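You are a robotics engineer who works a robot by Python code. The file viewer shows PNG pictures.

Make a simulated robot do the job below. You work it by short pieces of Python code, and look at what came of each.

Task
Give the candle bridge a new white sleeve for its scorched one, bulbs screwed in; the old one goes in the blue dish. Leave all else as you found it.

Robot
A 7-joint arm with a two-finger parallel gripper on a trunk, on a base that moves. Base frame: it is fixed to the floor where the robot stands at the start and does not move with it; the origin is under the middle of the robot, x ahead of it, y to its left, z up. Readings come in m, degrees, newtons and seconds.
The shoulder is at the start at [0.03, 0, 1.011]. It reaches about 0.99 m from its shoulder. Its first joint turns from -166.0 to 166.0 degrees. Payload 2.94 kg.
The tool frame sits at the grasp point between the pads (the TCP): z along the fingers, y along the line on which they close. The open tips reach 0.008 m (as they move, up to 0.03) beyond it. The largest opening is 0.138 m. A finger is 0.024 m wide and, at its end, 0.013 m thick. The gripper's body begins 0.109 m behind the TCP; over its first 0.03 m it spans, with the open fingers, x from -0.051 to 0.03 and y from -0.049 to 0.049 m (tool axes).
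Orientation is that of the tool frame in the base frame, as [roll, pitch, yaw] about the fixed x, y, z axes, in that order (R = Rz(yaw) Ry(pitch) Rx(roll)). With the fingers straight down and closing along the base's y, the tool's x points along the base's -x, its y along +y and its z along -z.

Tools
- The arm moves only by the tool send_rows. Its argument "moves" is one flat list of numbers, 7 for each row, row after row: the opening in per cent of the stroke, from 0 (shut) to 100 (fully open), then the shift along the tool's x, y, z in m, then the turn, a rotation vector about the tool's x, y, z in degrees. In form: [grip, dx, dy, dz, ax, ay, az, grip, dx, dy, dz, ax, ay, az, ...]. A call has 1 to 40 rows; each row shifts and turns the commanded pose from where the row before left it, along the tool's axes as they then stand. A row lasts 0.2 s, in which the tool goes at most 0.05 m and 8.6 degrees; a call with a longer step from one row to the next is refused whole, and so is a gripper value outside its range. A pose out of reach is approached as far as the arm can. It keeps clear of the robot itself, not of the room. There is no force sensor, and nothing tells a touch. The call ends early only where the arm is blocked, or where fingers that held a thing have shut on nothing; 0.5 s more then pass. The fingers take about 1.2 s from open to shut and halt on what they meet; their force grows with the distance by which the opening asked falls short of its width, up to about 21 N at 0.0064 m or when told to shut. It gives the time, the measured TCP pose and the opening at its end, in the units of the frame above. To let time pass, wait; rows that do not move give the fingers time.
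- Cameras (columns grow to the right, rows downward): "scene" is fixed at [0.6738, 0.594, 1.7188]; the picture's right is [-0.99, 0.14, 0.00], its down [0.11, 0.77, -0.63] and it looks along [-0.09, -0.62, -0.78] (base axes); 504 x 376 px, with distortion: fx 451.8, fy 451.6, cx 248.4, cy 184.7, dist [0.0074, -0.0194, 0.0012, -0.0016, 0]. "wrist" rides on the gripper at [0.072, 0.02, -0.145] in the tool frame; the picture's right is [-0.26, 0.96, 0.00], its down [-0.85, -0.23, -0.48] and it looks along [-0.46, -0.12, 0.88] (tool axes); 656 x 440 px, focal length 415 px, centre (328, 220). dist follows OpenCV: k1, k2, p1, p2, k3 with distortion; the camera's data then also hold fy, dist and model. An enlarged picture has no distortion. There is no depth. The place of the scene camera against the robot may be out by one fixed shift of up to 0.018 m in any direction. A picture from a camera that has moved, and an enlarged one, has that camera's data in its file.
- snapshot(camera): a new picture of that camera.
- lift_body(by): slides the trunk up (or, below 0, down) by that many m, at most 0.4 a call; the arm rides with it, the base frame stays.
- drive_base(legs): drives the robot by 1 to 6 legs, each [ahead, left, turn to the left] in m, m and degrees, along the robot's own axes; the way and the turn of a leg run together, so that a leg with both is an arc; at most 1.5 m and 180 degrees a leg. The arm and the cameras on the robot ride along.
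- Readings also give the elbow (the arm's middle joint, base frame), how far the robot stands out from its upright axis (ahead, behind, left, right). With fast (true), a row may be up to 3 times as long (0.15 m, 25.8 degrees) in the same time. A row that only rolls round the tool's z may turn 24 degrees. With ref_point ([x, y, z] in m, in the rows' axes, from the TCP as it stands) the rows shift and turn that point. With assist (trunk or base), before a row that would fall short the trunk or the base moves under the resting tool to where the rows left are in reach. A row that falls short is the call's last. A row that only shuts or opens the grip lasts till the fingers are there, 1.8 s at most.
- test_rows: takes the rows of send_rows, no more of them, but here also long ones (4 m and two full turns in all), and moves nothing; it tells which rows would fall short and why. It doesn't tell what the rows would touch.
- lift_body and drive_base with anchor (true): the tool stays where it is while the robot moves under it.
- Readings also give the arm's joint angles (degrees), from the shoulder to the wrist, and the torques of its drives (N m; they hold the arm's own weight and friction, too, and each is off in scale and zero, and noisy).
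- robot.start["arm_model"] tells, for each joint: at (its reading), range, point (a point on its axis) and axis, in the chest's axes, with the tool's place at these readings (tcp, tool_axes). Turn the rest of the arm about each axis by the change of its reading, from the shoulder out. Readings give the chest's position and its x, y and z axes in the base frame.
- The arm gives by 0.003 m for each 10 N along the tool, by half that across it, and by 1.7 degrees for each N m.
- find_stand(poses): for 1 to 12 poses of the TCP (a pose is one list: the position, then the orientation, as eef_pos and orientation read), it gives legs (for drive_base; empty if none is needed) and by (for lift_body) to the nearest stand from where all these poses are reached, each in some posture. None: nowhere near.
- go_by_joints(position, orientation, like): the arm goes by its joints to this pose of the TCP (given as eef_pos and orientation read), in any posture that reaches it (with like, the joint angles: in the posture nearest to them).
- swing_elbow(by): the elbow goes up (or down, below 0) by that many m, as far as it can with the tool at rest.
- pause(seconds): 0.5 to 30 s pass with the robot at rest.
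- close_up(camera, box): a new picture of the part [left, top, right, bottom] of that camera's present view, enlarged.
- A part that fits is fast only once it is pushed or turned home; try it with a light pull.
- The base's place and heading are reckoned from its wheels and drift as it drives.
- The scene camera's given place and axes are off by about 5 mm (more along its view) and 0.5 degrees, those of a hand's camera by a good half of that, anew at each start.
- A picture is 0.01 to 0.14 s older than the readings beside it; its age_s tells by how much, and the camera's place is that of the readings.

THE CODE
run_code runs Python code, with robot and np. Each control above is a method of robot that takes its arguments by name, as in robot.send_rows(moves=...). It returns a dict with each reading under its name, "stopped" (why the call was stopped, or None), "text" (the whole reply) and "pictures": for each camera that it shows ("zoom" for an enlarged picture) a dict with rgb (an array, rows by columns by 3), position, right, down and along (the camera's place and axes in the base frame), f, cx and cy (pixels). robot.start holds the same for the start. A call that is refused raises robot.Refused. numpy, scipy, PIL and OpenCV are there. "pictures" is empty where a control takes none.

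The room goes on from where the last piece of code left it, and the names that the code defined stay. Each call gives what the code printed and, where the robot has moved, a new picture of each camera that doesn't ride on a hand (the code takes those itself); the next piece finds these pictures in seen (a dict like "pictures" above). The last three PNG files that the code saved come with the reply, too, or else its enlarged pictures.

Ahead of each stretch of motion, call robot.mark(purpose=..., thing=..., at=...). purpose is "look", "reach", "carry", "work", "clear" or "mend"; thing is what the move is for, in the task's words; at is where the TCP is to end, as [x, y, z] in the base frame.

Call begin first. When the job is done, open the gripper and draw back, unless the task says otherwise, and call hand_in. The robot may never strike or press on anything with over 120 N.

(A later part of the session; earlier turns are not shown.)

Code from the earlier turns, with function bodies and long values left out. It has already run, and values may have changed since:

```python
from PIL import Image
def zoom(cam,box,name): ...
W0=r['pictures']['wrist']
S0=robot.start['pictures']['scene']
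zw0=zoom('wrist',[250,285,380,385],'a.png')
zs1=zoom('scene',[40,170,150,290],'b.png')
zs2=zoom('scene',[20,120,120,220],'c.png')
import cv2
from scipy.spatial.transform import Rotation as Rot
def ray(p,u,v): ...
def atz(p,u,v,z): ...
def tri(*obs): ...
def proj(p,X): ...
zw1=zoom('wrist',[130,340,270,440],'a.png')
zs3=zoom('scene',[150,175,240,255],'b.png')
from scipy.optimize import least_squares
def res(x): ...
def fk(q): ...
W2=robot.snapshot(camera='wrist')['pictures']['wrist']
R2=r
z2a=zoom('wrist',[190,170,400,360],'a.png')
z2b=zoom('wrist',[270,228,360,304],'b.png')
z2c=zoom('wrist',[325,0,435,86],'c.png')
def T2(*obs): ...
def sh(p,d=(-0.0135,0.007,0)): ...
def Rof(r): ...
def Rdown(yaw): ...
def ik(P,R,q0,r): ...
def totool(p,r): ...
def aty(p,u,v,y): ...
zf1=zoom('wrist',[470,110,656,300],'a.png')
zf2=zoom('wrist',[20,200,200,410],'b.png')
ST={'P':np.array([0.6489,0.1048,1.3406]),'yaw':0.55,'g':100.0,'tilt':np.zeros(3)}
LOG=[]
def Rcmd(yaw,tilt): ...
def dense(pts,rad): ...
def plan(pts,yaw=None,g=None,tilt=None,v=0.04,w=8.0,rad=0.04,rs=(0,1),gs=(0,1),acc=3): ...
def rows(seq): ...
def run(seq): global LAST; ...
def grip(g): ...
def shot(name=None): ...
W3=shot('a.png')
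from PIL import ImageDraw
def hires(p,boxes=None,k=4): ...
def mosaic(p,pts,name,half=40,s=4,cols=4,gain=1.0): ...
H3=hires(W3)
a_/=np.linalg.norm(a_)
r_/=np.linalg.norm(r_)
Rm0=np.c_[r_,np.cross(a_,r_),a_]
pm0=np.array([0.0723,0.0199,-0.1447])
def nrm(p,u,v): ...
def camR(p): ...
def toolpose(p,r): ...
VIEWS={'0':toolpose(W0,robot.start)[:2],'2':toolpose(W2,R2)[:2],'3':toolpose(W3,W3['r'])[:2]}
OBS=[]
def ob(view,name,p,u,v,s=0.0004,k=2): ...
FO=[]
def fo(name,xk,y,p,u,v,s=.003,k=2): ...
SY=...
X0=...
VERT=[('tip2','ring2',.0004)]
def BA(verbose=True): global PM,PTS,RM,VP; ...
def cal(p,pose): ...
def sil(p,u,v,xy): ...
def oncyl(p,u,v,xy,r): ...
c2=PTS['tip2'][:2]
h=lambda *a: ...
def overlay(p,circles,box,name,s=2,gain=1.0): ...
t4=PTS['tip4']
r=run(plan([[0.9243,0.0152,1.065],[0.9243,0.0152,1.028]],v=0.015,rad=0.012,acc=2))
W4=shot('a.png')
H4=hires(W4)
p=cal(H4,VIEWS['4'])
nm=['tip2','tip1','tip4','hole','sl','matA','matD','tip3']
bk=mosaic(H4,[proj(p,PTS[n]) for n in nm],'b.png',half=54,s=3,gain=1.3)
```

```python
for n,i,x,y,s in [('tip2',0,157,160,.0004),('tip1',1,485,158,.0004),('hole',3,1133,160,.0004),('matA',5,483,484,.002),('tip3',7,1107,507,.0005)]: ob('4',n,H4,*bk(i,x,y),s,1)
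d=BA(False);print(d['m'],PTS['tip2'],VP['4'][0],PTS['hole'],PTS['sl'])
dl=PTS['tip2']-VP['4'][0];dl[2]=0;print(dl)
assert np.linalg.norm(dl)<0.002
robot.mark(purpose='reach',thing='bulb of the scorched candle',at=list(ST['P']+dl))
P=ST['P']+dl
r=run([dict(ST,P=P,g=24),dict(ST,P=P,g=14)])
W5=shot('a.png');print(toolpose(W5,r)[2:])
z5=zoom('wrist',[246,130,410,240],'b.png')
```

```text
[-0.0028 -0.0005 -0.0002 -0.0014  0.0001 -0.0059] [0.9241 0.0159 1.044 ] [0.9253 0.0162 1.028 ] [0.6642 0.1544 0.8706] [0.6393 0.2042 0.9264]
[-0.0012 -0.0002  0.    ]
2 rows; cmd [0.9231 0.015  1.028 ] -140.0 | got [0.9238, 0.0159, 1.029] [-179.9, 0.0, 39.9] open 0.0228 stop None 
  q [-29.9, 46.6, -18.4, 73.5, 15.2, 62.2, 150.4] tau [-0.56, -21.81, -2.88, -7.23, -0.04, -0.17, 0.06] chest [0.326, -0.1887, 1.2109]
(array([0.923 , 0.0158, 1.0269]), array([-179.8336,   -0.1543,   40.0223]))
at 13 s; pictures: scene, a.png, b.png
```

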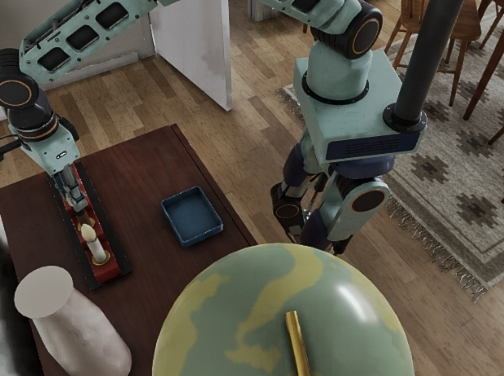

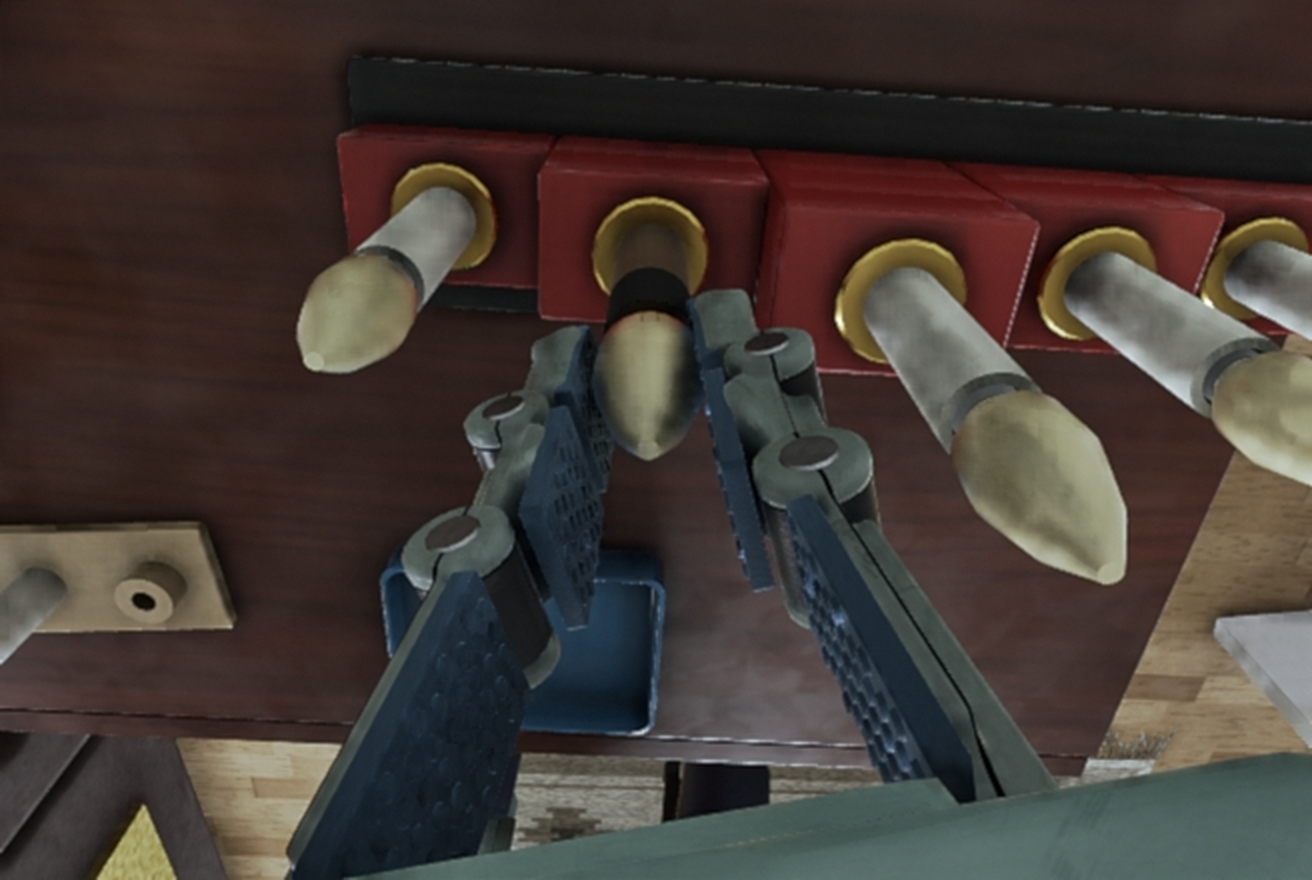

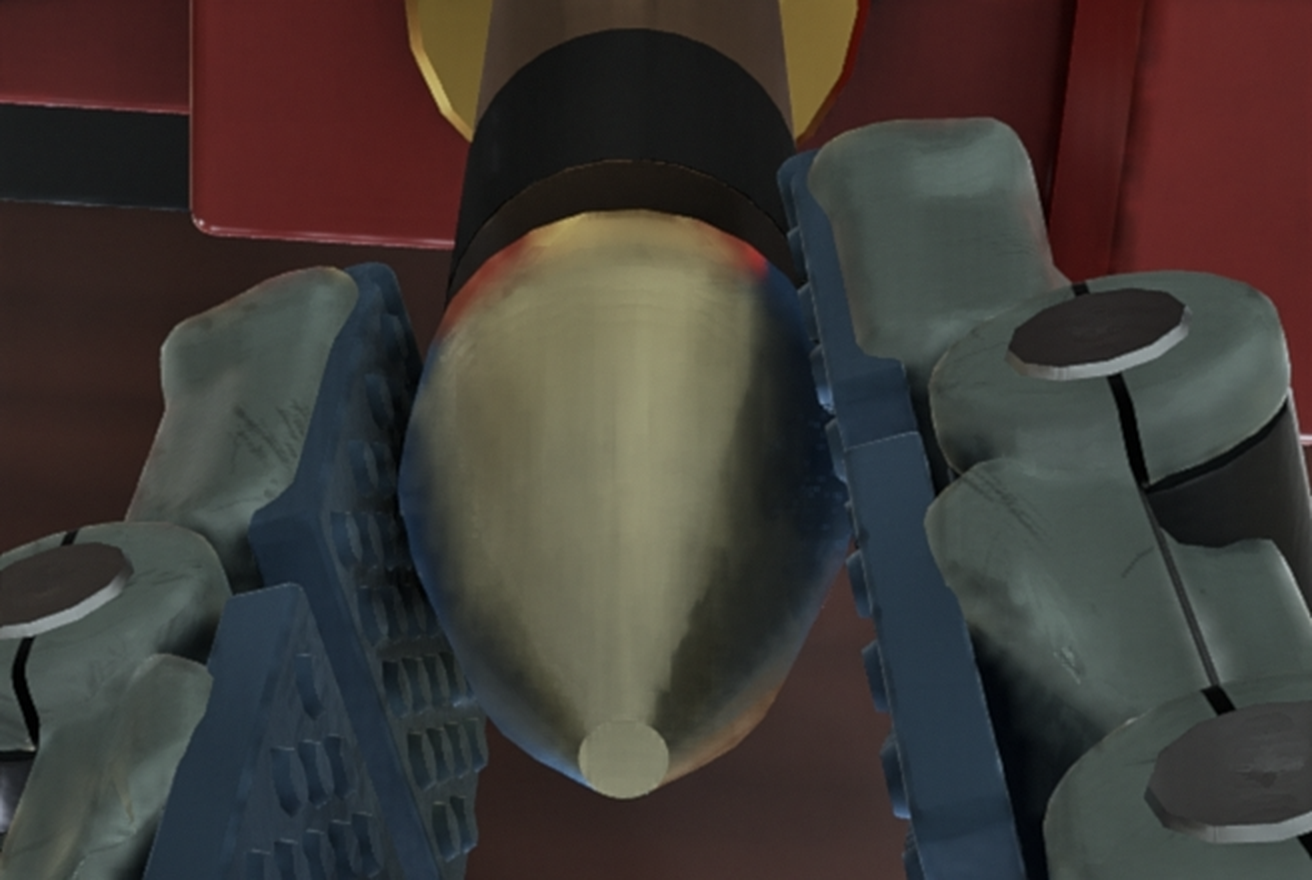

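```python
G0=dict(ST)
robot.mark(purpose='work',thing='bulb (unscrew)',at=list(ST['P']+[0,0,.002]))
r=run(plan([ST['P']+[0,0,.0002]],yaw=-110,w=12,acc=2))
W6=shot('a.png');print(toolpose(W6,r)[2:])
z6=zoom('wrist',[246,130,410,240],'b.png')
p=cal(W6,toolpose(W6,r)[:2]);print({n:proj(p,PTS[n])*2 for n in PTS})
```

```text
5 rows; cmd [0.9231 0.015  1.0282] -110.0 | got [0.9249, 0.0144, 1.0295] [179.8, 0.1, 70.0] open 0.0228 stop None 
  q [-26.5, 45.9, -12.3, 73.5, 9.8, 61.5, 123.7] tau [-1.66, -22.28, -0.69, -7.83, 0.53, 0.26, 0.04] chest [0.3253, -0.189, 1.211]
(array([0.9248, 0.0147, 1.0285]), array([179.8552,   0.0986,  70.1595]))
{'tip2': array([642.5593, 445.5851]), 'tip1': array([335.2393, 190.019 ]), 'tip3': array([981.9723, 728.3995]), 'tip4': array([1160.4792,  745.6661]), 'tip5': array([1271.1529,  756.3924]), 'ring2': array([647.33  , 253.2633]), 'sl': array([-467.6801,  285.8617]), 'hole': array([-119.9783,  307.5221]), 'matA': array([440.6466, -99.5636]), 'matB': array([1027.4613,  576.6708]), 'matC': array([328.0465, 141.397 ]), 'matD': array([1175.7899,  439.2388]), 'd0': array([374.7609, 677.886 ]), 'd1': array([118.2213, 567.422 ]), 'd2': array([190.8965, 412.1065]), 'd3': array([462.8362, 546.1918])}
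at 14 s; pictures: scene, a.png, b.png
```

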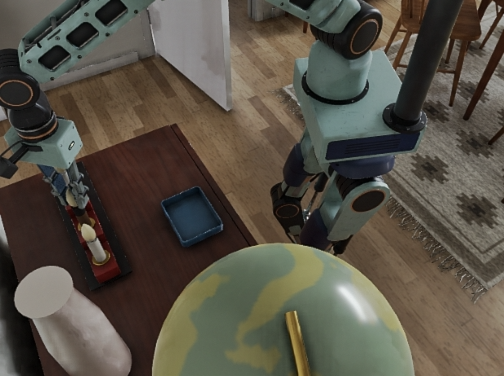

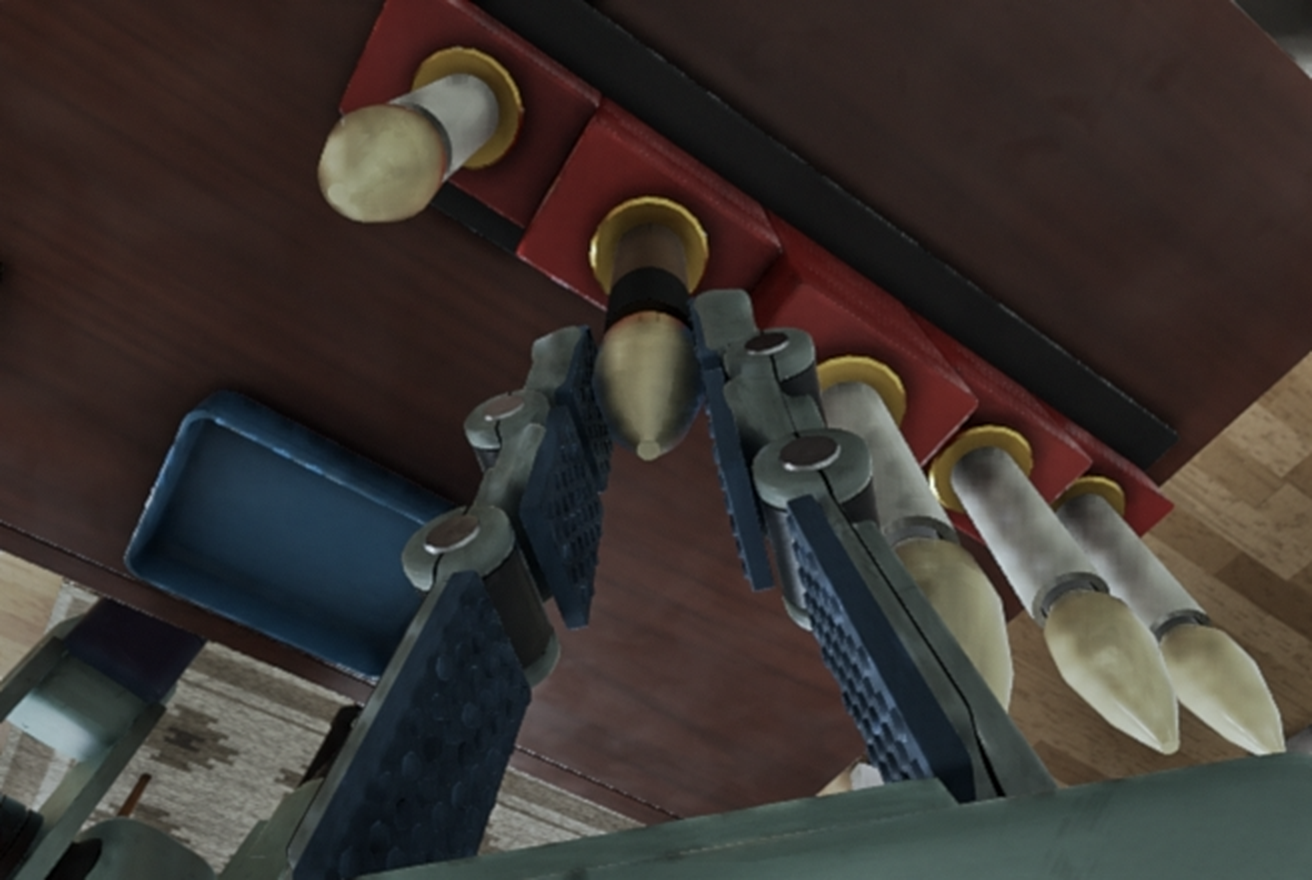

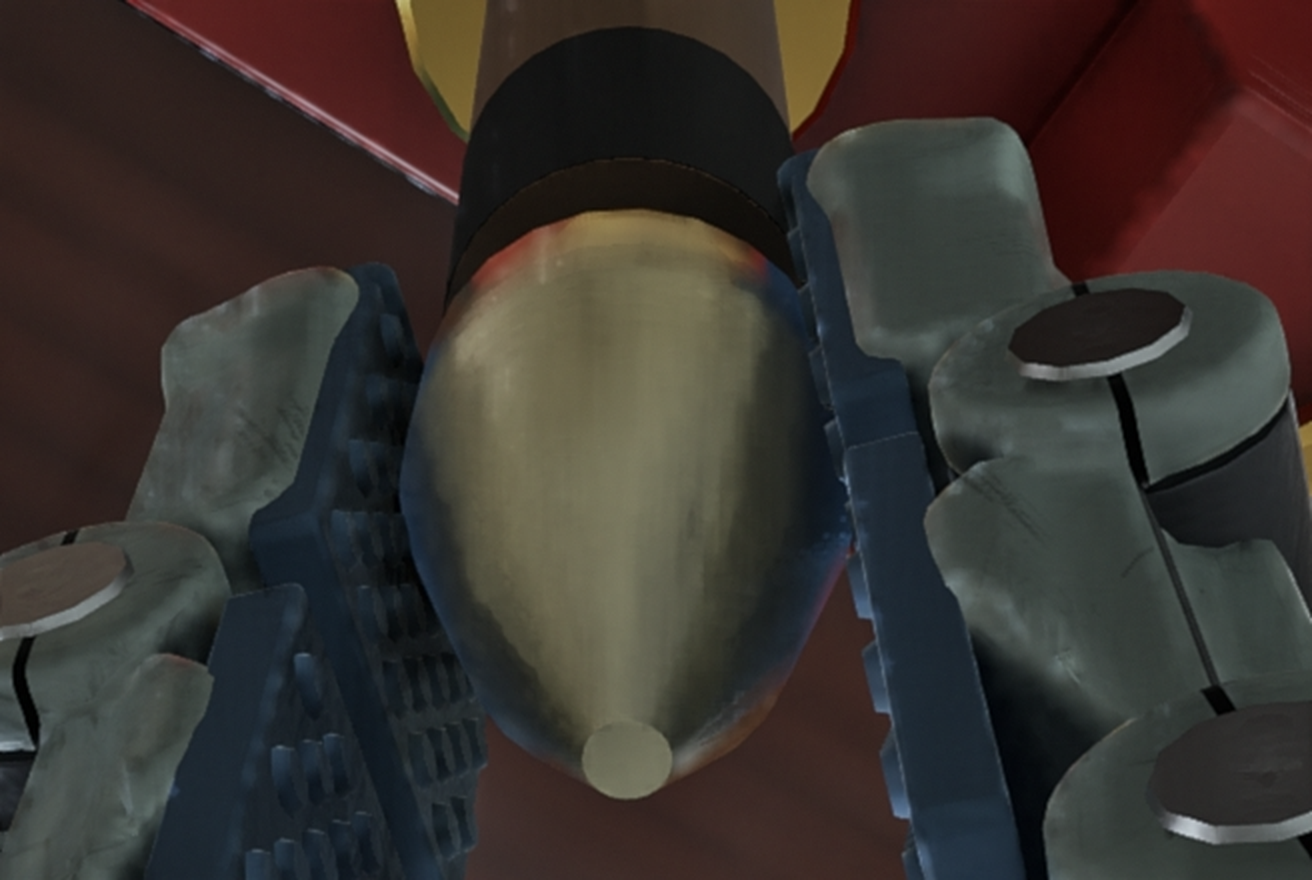

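```python
r=run(plan([G0['P']+[0,0,.0013]],yaw=40,w=18,acc=2))
W7=shot('a.png');print(toolpose(W7,r)[2:])
z7=zoom('wrist',[246,130,410,240],'b.png')
H7=hires(W7);VIEWS['7']=toolpose(W7,r)[:2]
def check(H,pose,name='c.png',names=None):
    p=cal(H,pose);nm=[n for n in (names or PTS) if n[0]!='d' and 0<proj(p,PTS[n])[0]<2624 and 0<proj(p,PTS[n])[1]<1760];print(list(enumerate(nm)))
    return mosaic(H,[proj(p,PTS[n]) for n in nm],name,half=54,s=3,gain=1.3)
bk=check(H7,VIEWS['7'])
```

```text
11 rows; cmd [0.9231 0.015  1.0293] 40.0 | got [0.9253, 0.0178, 1.0292] [-180.0, 0.0, -139.7] open 0.0228 stop None 
  q [-7.9, 47.1, 19.4, 72.7, -15.9, 62.8, -11.0] tau [-0.77, -23.2, 1.28, -7.14, 0.16, 0.8, 0.0] chest [0.3257, -0.1886, 1.211]
(array([0.9275, 0.018 , 1.0284]), array([-179.9899,   -0.0614, -139.5986]))
[(0, 'tip2'), (1, 'tip1'), (2, 'tip3'), (3, 'ring2'), (4, 'matA'), (5, 'matC'), (6, 'matD')]
at 17 s; pictures: scene, a.png, b.png, c.png
```

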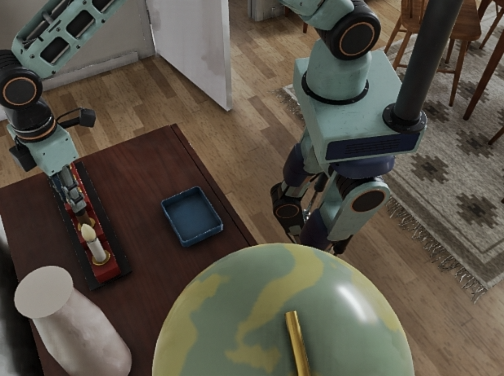

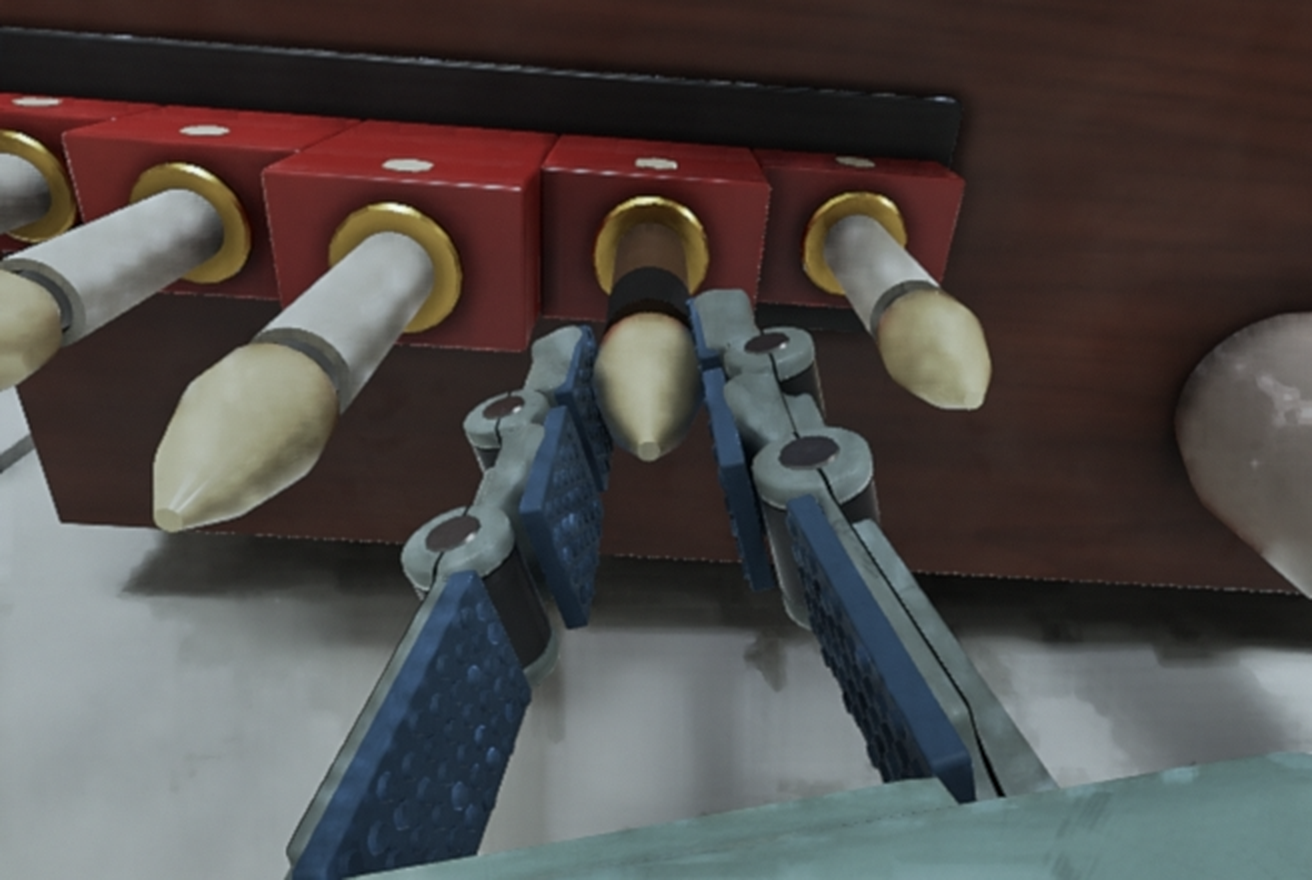

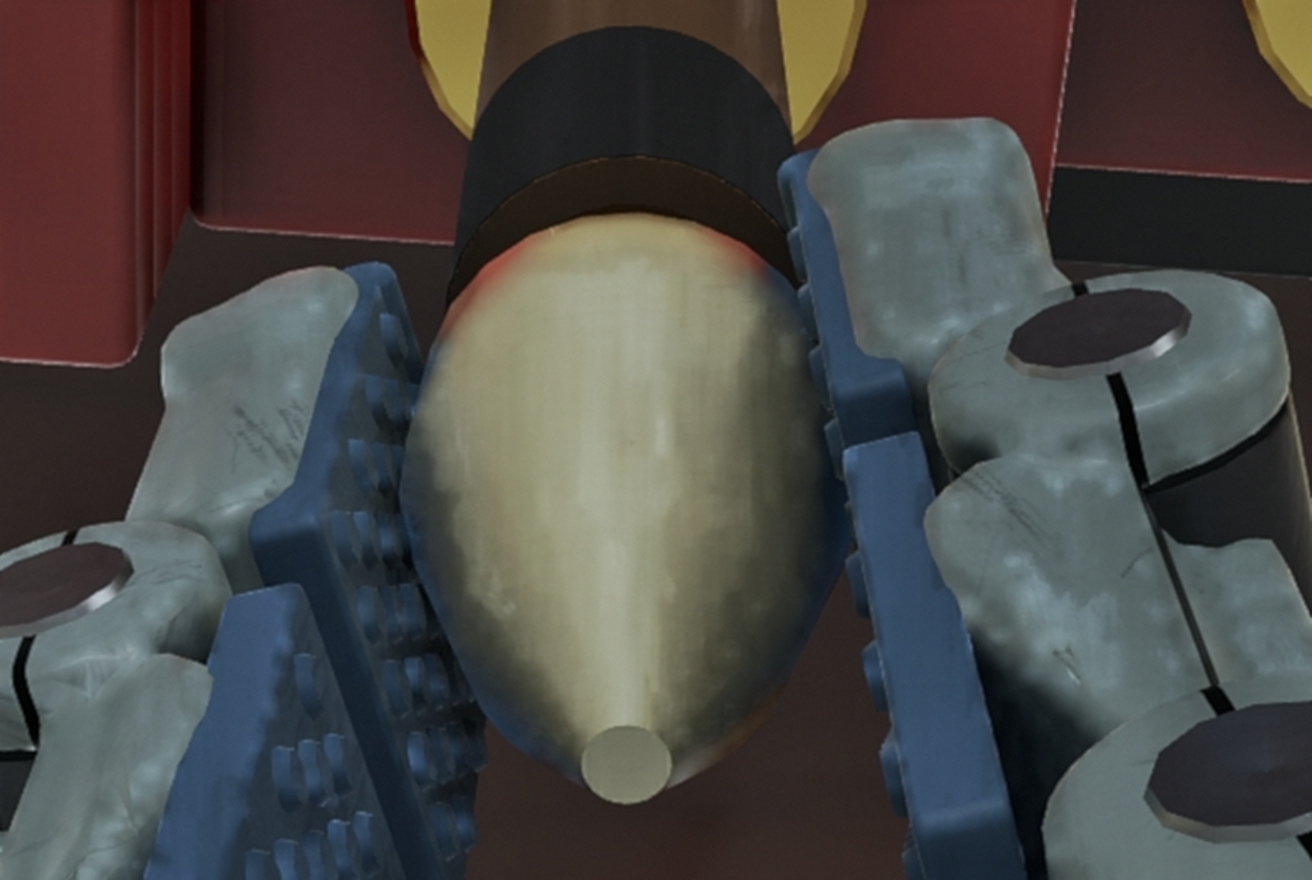

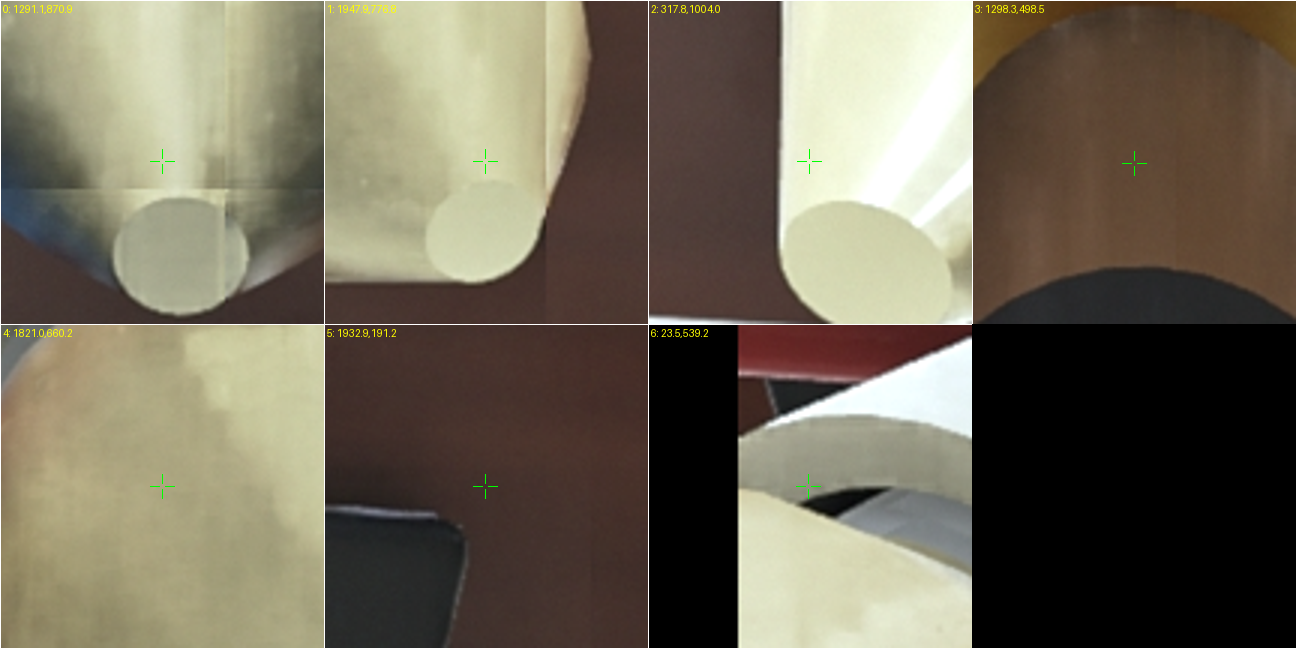

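```python
zs1b=zoom('scene',[40,170,150,290],'b.png')
A=zs1['rgb'].astype(float).mean(2);B=zs1b['rgb'].astype(float).mean(2)
def shift(A,B,box):
    l,t,r_,b=box;w=np.eye(2,3,dtype=np.float32)
    cc,w=cv2.findTransformECC(A[t:b,l:r_].astype(np.float32),B[t:b,l:r_].astype(np.float32),w,cv2.MOTION_TRANSLATION);return w[:,2],round(cc,3)
def bridge():
    z=robot.close_up(camera='scene',box=[40,170,150,290])['pictures']['zoom'];B=z['rgb'].astype(float).mean(2)
    for n,box in dict(bulb1=(200,185,265,230),ring1=(235,245,305,305),corner=(320,290,385,345),vase=(90,290,190,350),dish=(450,80,504,140)).items():
        try: print(n,shift(A,B,box),end='; ')
        except Exception as e: print(n,'x',end='; ')
    print('(px, 0.65 mm each)')
bridge()
```

```text
bulb1 (array([0.0082, 0.2633], dtype=float32), 0.976); ring1 (array([-0.2336, -0.0804], dtype=float32), 0.941); corner (array([-0.3135,  0.2682], dtype=float32), 0.91); vase (array([0.0864, 0.0664], dtype=float32), 1.0); dish (array([-0.7008,  0.3482], dtype=float32), 0.895); (px, 0.65 mm each)
at 17 s; pictures: b.png
```

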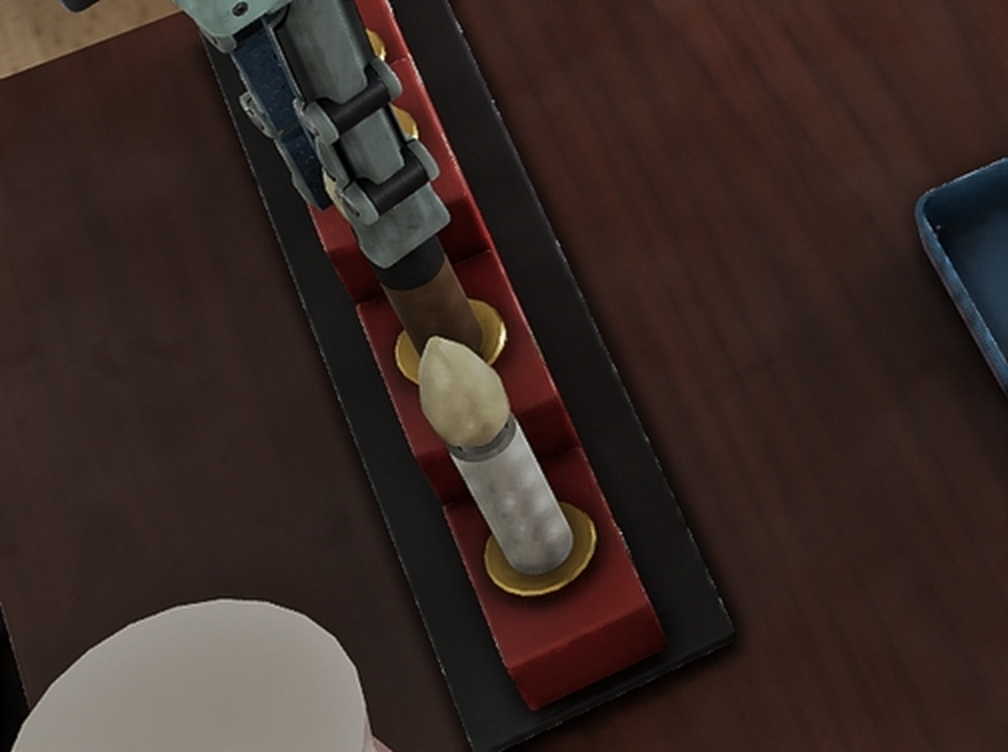

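```python
X0['tip2b']=X0['tip2'];VERT.append(('tip2','tip2b',.0001))
for n,i,x,y,s in [('tip2b',0,181,256,.0004),('tip1',1,483,231,.0004),('tip3',2,866,268,.0005),('matC',5,466,535,.002)]: ob('7',n,H7,*bk(i,x,y),s,1)
VIEWS['6']=toolpose(W6,W6['r'])[:2];VIEWS['5']=toolpose(W5,W5['r'])[:2]
ob('5','tip2',z5,624,759);ob('5','tip1',W5,314,361,.001);ob('5','tip3',W5,1111,573,.001);ob('5','hole',W5,143,601,.001);ob('5','matA',W5,347,60,.002)
ob('6','tip2',z6,627,760,.001);ob('6','tip4',W6,1169,745,.002);ob('6','matD',W6,1177,439,.002);ob('6','d2',W6,192,413,.003);ob('6','d1',W6,126,568,.003);ob('6','tip5',W6,1276,749,.003)
d=BA()
def fkpose(r):
    p,R,_=fk(r['joint angles']);C=np.array(r['chest axes']).T;return C@p+r['chest position']
for s,rr in LOG: print(s['P'],rr['eef_pos'],fkpose(rr))
print('bulb in tool',VP['5'][1].T@(PTS['tip2']-VP['5'][0]),VP['7'][1].T@(PTS['tip2b']-VP['7'][0]))
```

```text
res 6 tip4 [-2.0419  1.431 ]
  res t - 0.069 [ 1.2742 -2.1309]
  res r + -0.069 [ 3.1512 -1.2972]
  res r2 + -0.069 [2.414  0.1856]
  res r2 + 0.069 [-1.52   1.961]
  res r2 - -0.069 [0.8833 2.2461]
cost 43.65121152630989 110 mount [-0.0014 -0.0004 -0.0003 -0.0018 -0.0021 -0.0068] [0.0004 0.0002 0.003  0.0008 0.0012 0.0012] 
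S [-0.0094 -0.0092 -0.0077  0.0016 -0.0024 -0.0056] odo [-0.0025 -0.0025 -0.0003] w [0.0116 0.0006] {'r': -0.0261, 'r2': -0.0659, 't': 0.0075, 't2': -0.0327, 't30': 0.0281} {'p1': array([ 0.0125,  0.0826, -0.0283]), 'p2': array([ 0.0121,  0.0348, -0.0059]), 'p3': array([ 0.0125,  0.0357, -0.0471])}
0 [-0.     -0.     -0.      0.0001  0.     -0.    ] [0.3252 0.2884 1.1416]
2 [ 0.0004 -0.0001  0.0001 -0.0001 -0.0004  0.0002] [0.6495 0.1052 1.3407]
3 [ 0.0001  0.0003  0.0001  0.0003  0.0002 -0.    ] [0.933  0.0125 1.087 ]
4 [-0.0001  0.      0.0001  0.0004  0.0001 -0.0001] [0.9252 0.0162 1.028 ]
7 [-0.0005 -0.0005  0.      0.0001  0.0001  0.0001] [0.9259 0.0173 1.0288]
6 [-0.0003  0.0007 -0.0002 -0.0003 -0.0001 -0.0005] [0.9246 0.0153 1.0288]
5 [ 0.0004 -0.0004 -0.0001 -0.0005 -0.0002  0.0004] [0.9237 0.0155 1.0279]
tip2 [0.925  0.0165 1.0442] [0.0003 0.0002 0.003 ]
tip1 [0.8995 0.0811 1.0141] [0.0002 0.0003 0.003 ]
tip3 [ 0.9503 -0.0481  1.0738] [0.0003 0.0003 0.003 ]
tip4 [ 0.9759 -0.1129  1.0439] [0.0004 0.0006 0.0031]
tip5 [ 1.0036 -0.1796  1.0115] [0.0008 0.001  0.0032]
ring2 [0.9254 0.0166 0.922 ] [0.0004 0.0004 0.0032]
sl [0.6396 0.2046 0.9266] [0.0005 0.0005 0.0031]
hole [0.6646 0.1548 0.8708] [0.0005 0.0004 0.0031]
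matA [0.926  0.1335 0.8575] [0.0005 0.0006 0.0035]
matB [ 0.9743 -0.2298  0.858 ] [0.0024 0.0031 0.0053]
matC [0.844  0.1013 0.8571] [0.0006 0.0006 0.0034]
matD [ 1.0569 -0.1984  0.8556] [0.0011 0.003  0.005 ]
d0 [ 0.6894 -0.0896  0.8751] [0.0016 0.002  0.004 ]
d1 [0.6442 0.0234 0.8747] [0.001  0.0009 0.0033]
d2 [0.73   0.0578 0.8754] [0.0009 0.0008 0.0033]
d3 [ 0.7755 -0.0551  0.8747] [0.0018 0.0019 0.0039]
tip2b [0.925  0.0166 1.0449] [0.0003 0.0002 0.003 ]
[0.933 0.011 1.085] [0.9324, 0.0118, 1.0866] [0.9338 0.0116 1.0879]
[0.9243 0.0152 1.028 ] [0.9254, 0.0169, 1.0284] [0.9258 0.0156 1.0284]
[0.9231 0.015  1.028 ] [0.9238, 0.0159, 1.029] [0.9243 0.0146 1.0288]
[0.9231 0.015  1.0282] [0.9249, 0.0144, 1.0295] [0.9238 0.0144 1.0288]
[0.9231 0.015  1.0293] [0.9253, 0.0178, 1.0292] [0.9255 0.0165 1.0292]
bulb in tool [ 0.0017 -0.     -0.0163] [ 0.0012 -0.     -0.0161]
at 17 s; pictures: none, as the robot has not moved
```

```python
CC=np.array([0.9243,0.0158])
def screw(yaw,z,ecc,w=18,acc=2,c=None):
    c=CC if c is None else c
    seq=plan([np.r_[ST['P'][:2],z]],yaw=yaw,w=w,acc=acc)
    for s in seq:
        s['P'][:2]=c-(Rdown(s['yaw'])@np.r_[ecc,0])[:2]
    return seq
seq=screw(185,1.0303,[.0015,0])
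try: print(robot.test_rows(moves=rows(seq))['text'])
except robot.Refused as e: print(e)
seq2=screw(230,1.0303,[.0015,0])
print(robot.test_rows(moves=rows(seq2))['text'],[round(s['yaw']) for s in seq2])
```

```text
every row is in reach
every row is in reach [44, 57, 75, 92, 109, 126, 144, 161, 178, 195, 213, 226, 230]
at 17 s; pictures: scene
```

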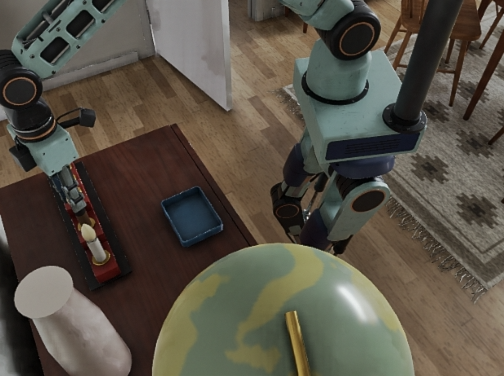

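```python
robot.mark(purpose='work',thing='bulb (unscrew)',at=[0.924,0.016,1.032])
seq=screw(220,1.0306,[.0015,0]);seq.append(dict(seq[-1],P=seq[-1]['P']+[0,0,.0014]))
r=run(seq)
W8=shot('a.png');print(toolpose(W8,r)[2:],fkpose(r))
z8=zoom('wrist',[246,130,410,240],'b.png');bridge()
```

```text
14 rows; cmd [0.9232 0.0148 1.032 ] 220.0 | got [0.9242, 0.0152, 1.0291] [180.0, 0.0, 39.8] open 0.0228 stop None 
  q [11.1, 58.8, 57.9, 73.3, -49.2, 73.5, -172.5] tau [-0.19, -25.32, 7.34, -6.92, 0.12, -0.15, -0.03] chest [0.3272, -0.1883, 1.2103]
(array([0.9234, 0.0168, 1.0305]), array([179.8723,   0.0993,  39.8959])) [0.9248 0.0153 1.03  ]
bulb1 (array([0.0321, 0.3293], dtype=float32), 0.975); ring1 (array([-0.4304,  0.019 ], dtype=float32), 0.948); corner (array([-0.3186,  0.3296], dtype=float32), 0.915); vase (array([0.062 , 0.0553], dtype=float32), 1.0); dish (array([-0.6929,  0.3753], dtype=float32), 0.886); (px, 0.65 mm each)
at 20 s; pictures: scene, a.png, b.png
```

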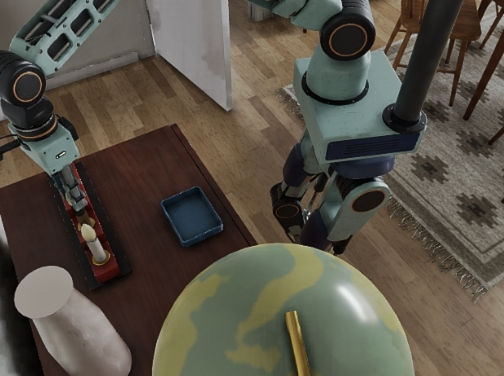

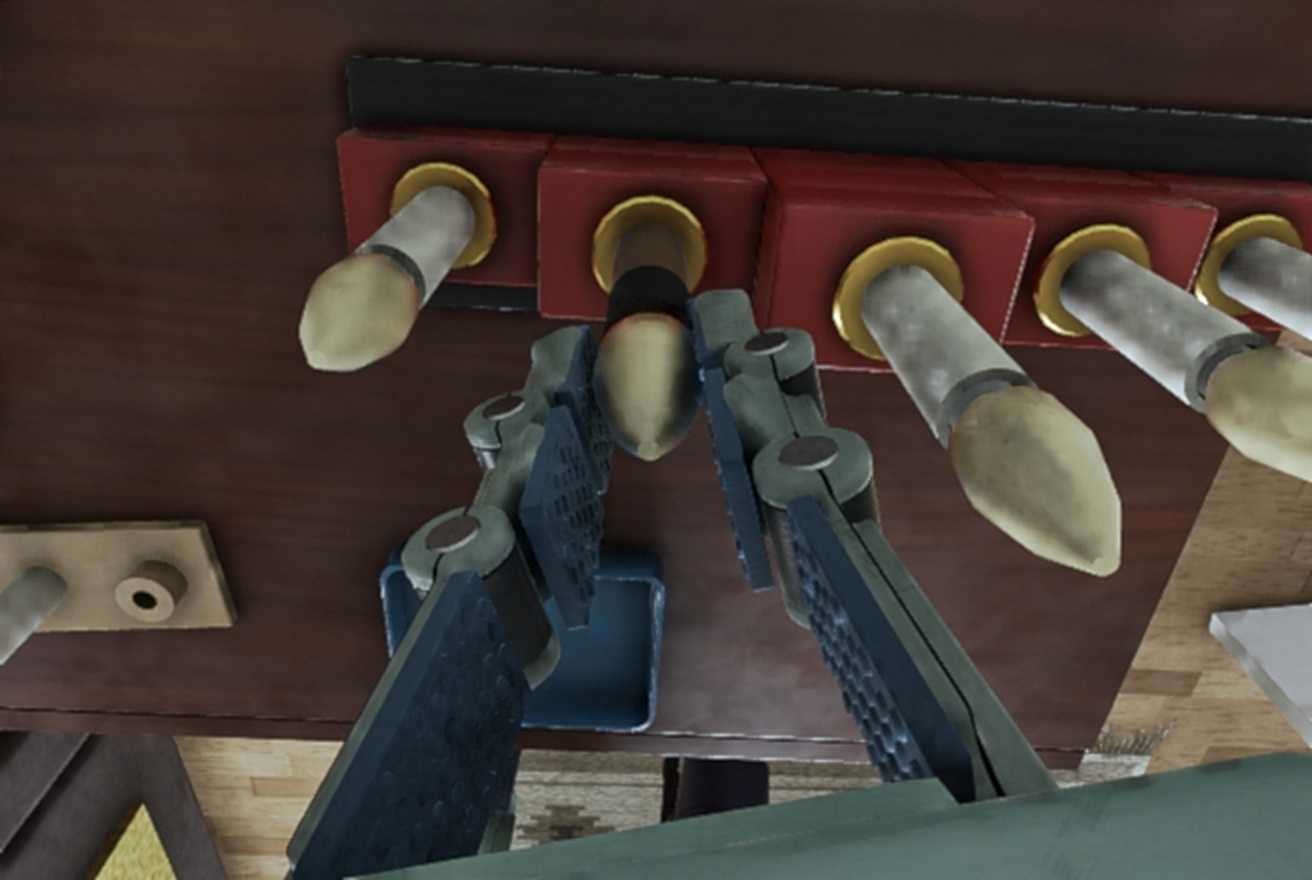

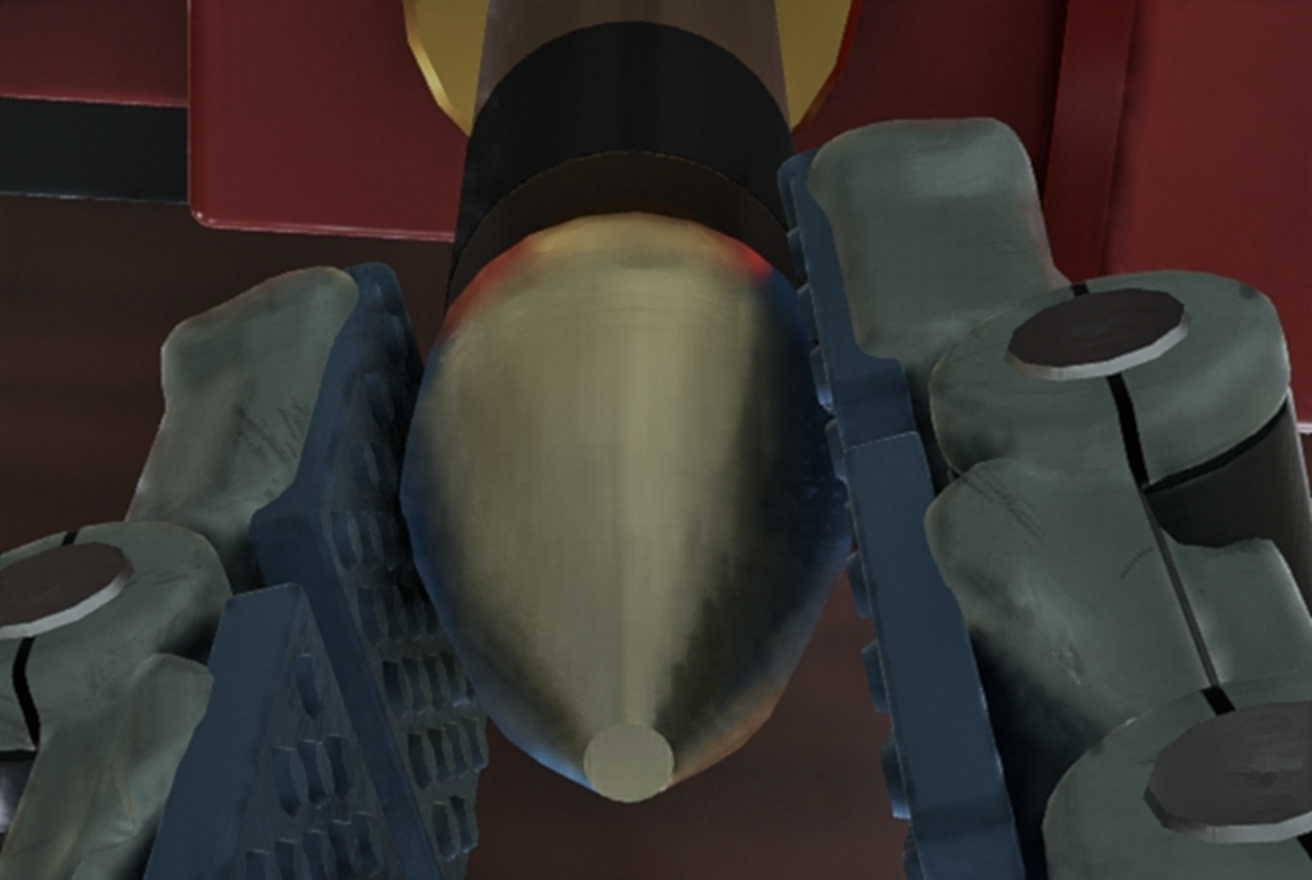

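```python
robot.mark(purpose='work',thing='bulb (wind the wrist back for the next turn)',at=[0.925,0.0166,1.030])
r=run([dict(ST,P=np.r_[ST['P'][:2],1.0302],g=20),dict(ST,P=np.r_[ST['P'][:2],1.0302],g=26)])
r=run(plan([np.r_[CC,1.0298]],yaw=-140,w=23,acc=2))
W9=shot('a.png');print(toolpose(W9,r)[2:],fkpose(r))
z9=zoom('wrist',[246,130,410,240],'b.png')
```

```text
2 rows; cmd [0.9232 0.0148 1.0302] 220.0 | got [0.9248, 0.0179, 1.0311] [180.0, 0.0, 39.8] open 0.0362 stop None 
  q [10.9, 58.8, 57.9, 72.9, -49.2, 73.7, -172.5] tau [0.01, -20.44, 5.12, -5.01, 0.02, -0.02, 0.03] chest [0.3268, -0.1884, 1.2105]
18 rows; cmd [0.9243 0.0158 1.0298] -140.0 | got [0.9247, 0.0164, 1.032] [-179.9, -0.1, 39.9] open 0.0362 stop None 
  q [-27.8, 46.3, -14.5, 72.7, 11.8, 62.4, 152.7] tau [0.23, -21.48, -2.63, -7.54, 0.03, -0.05, 0.02] chest [0.3267, -0.1883, 1.2108]
(array([0.9254, 0.0194, 1.032 ]), array([-179.9347,   -0.0235,   39.9312])) [0.9263 0.0175 1.0313]
at 24 s; pictures: scene, a.png, b.png
```

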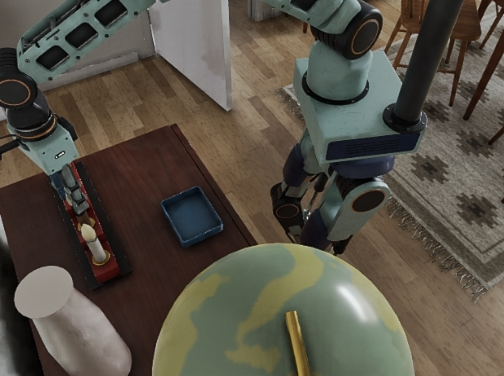

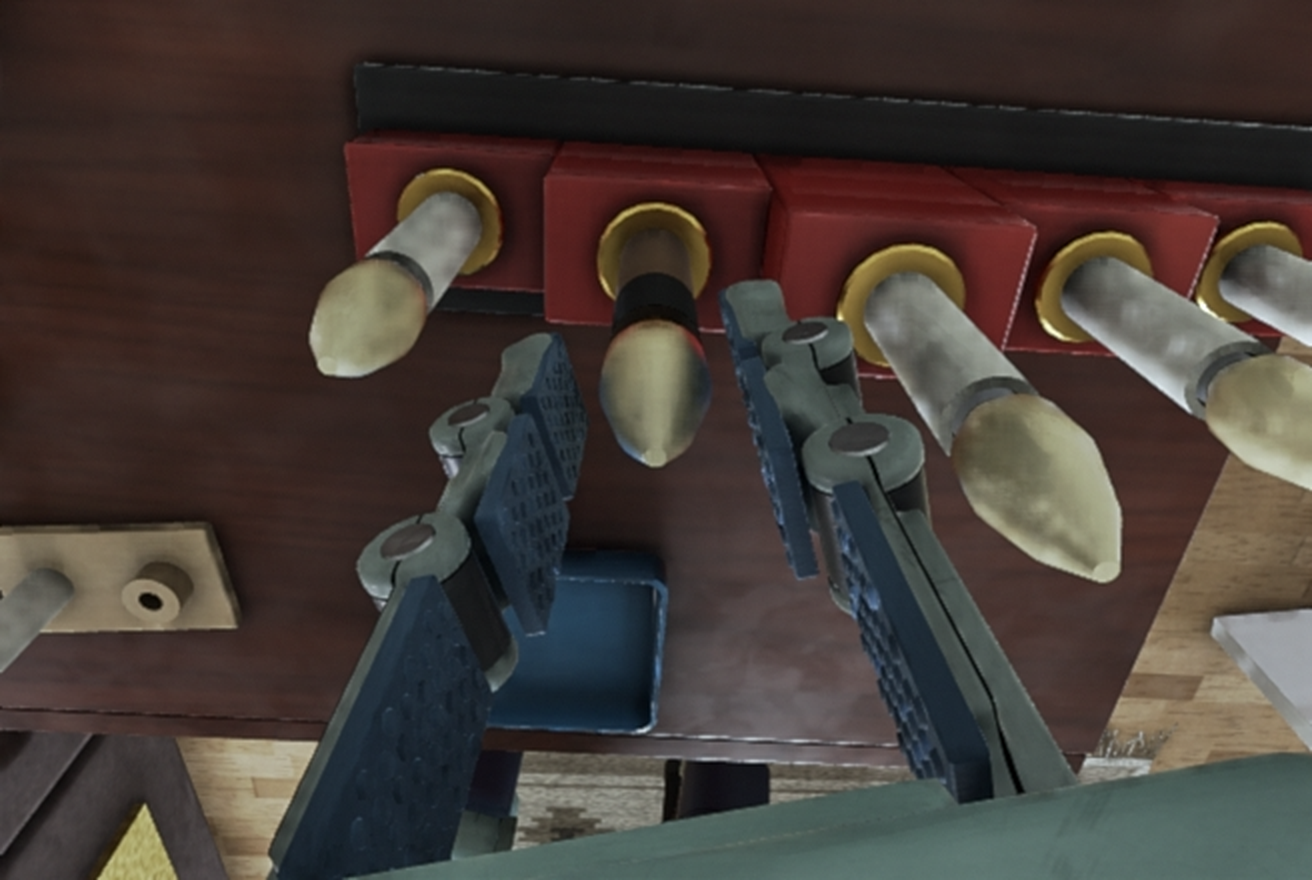

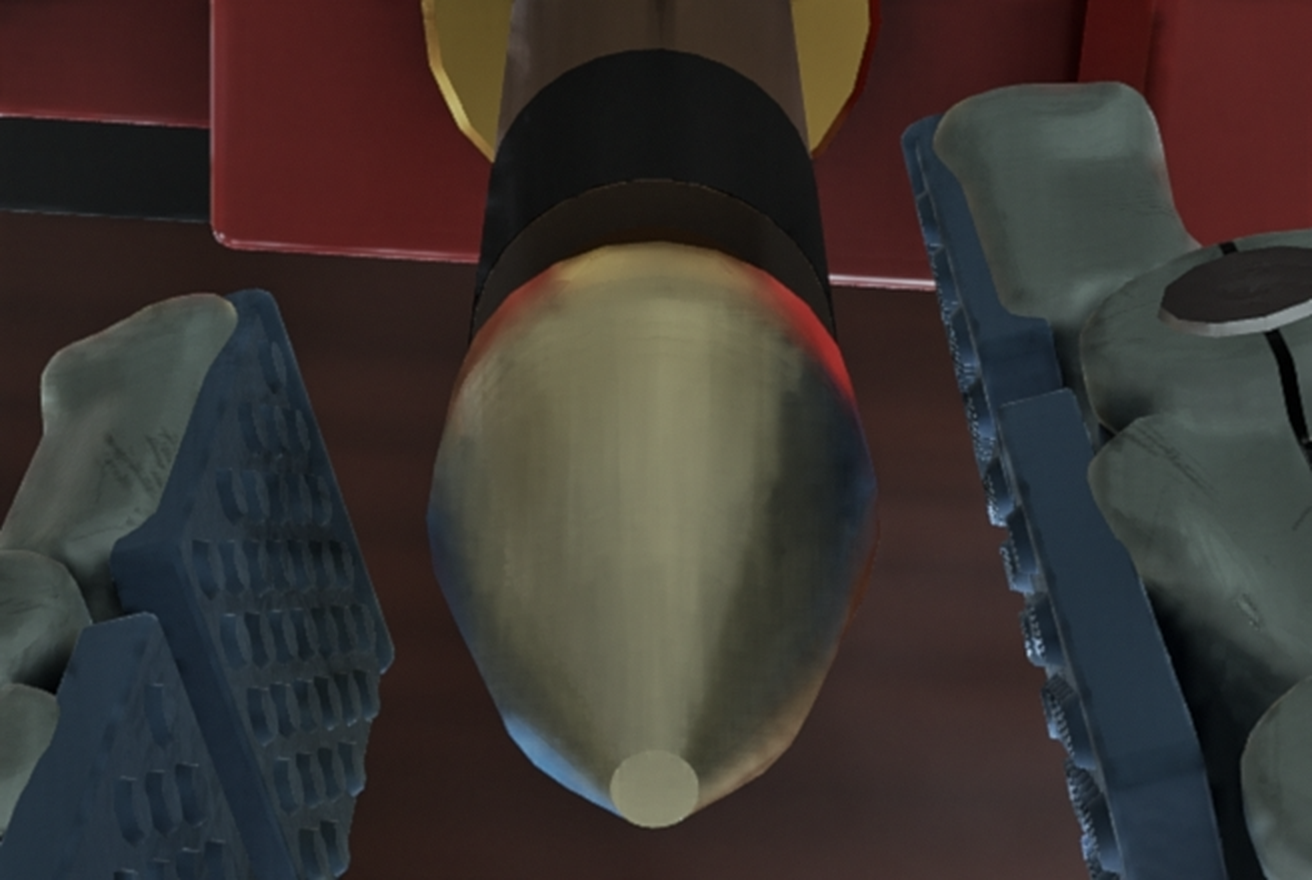

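```python
def locate(W,obs):
    P0,R0=toolpose(W,W['r'])[:2];P0=(2*P0+fkpose(W['r']))/3
    def f(x):
        P=P0+x[:3];R=Rot.from_rotvec(x[3:]).as_matrix()@R0;out=[x/np.r_[[.0006]*3,[.001]*3]]
        for X,p,u,v,s in obs:
            X=PTS[X] if isinstance(X,str) else X
            q=(R@RM).T@(X-P-R@PM);out.append((q[:2]/q[2]-nrm(p,u,v))/s)
        return np.concatenate(out)
    s=least_squares(f,np.zeros(6),x_scale=.001);print('locate',P0+s.x[:3],'d',s.x,'res',np.round(s.fun[6:],1))
    return P0+s.x[:3],Rot.from_rotvec(s.x[3:]).as_matrix()@R0
tip=PTS['tip2']+[0,0,.0018]
P,R=locate(W9,[(tip,z9,654/2,789/2,.0004),('tip1',W9,327/2,365/2,.001),('tip3',W9,1104/2,571/2,.001),('hole',W9,150/2,601/2,.001)])
dl=tip-P;dl[2]=0;print(dl,R.T@(tip-P))
assert np.linalg.norm(dl)<.0025
CC=ST['P'][:2]+0.8*dl[:2];print(CC)
robot.mark(purpose='work',thing='bulb (unscrew)',at=[0.925,0.0166,1.034])
P=np.r_[CC,1.0295]
r=run([dict(ST,P=P,g=22),dict(ST,P=P,g=14)])
W10=shot();z10=zoom('wrist',[246,130,410,240],'a.png')
seq=screw(50,1.0308,[0,0]);seq.append(dict(seq[-1],P=seq[-1]['P']+[0,0,.0014]))
r=run(seq)
W11=shot();print(toolpose(W11,r)[2:],fkpose(r))
z11=zoom('wrist',[246,130,410,240],'b.png');bridge()
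```

```text
locate [0.9254 0.0177 1.0313] d [-0.0001 -0.0001 -0.0004 -0.0014 -0.0006  0.001 ] res [-1.  -0.5  1.2  0.5  0.7  0.6  1.3  0.2]
[-0.0004 -0.0011  0.    ] [-0.001   0.0006 -0.0146]
[0.924  0.0149]
2 rows; cmd [0.924  0.0149 1.0295] -140.0 | got [0.9234, 0.0153, 1.0308] [-179.8, -0.1, 39.8] open 0.0229 stop None 
  q [-27.6, 46.1, -14.5, 73.0, 11.9, 62.4, 152.5] tau [1.18, -21.8, -3.16, -8.51, -0.28, -0.65, 0.06] chest [0.3251, -0.1865, 1.2106]
14 rows; cmd [0.924  0.0149 1.0322] 50.0 | got [0.9256, 0.0183, 1.0328] [179.9, 0.4, -129.7] open 0.0229 stop None 
  q [-3.9, 47.7, 26.1, 73.2, -21.2, 63.3, -17.9] tau [1.92, -22.64, 0.81, -6.64, -0.39, 1.37, -0.03] chest [0.326, -0.1882, 1.2113]
(array([0.9268, 0.018 , 1.0324]), array([ 179.9108,    0.4359, -129.663 ])) [0.9263 0.0163 1.0327]
bulb1 (array([-0.0351,  0.2535], dtype=float32), 0.978); ring1 (array([-0.2219, -0.0955], dtype=float32), 0.941); corner (array([-0.3763,  0.3845], dtype=float32), 0.901); vase (array([0.0853, 0.0676], dtype=float32), 1.0); dish (array([-0.6866,  0.3648], dtype=float32), 0.896); (px, 0.65 mm each)
at 29 s; pictures: scene, a.png, b.png
```

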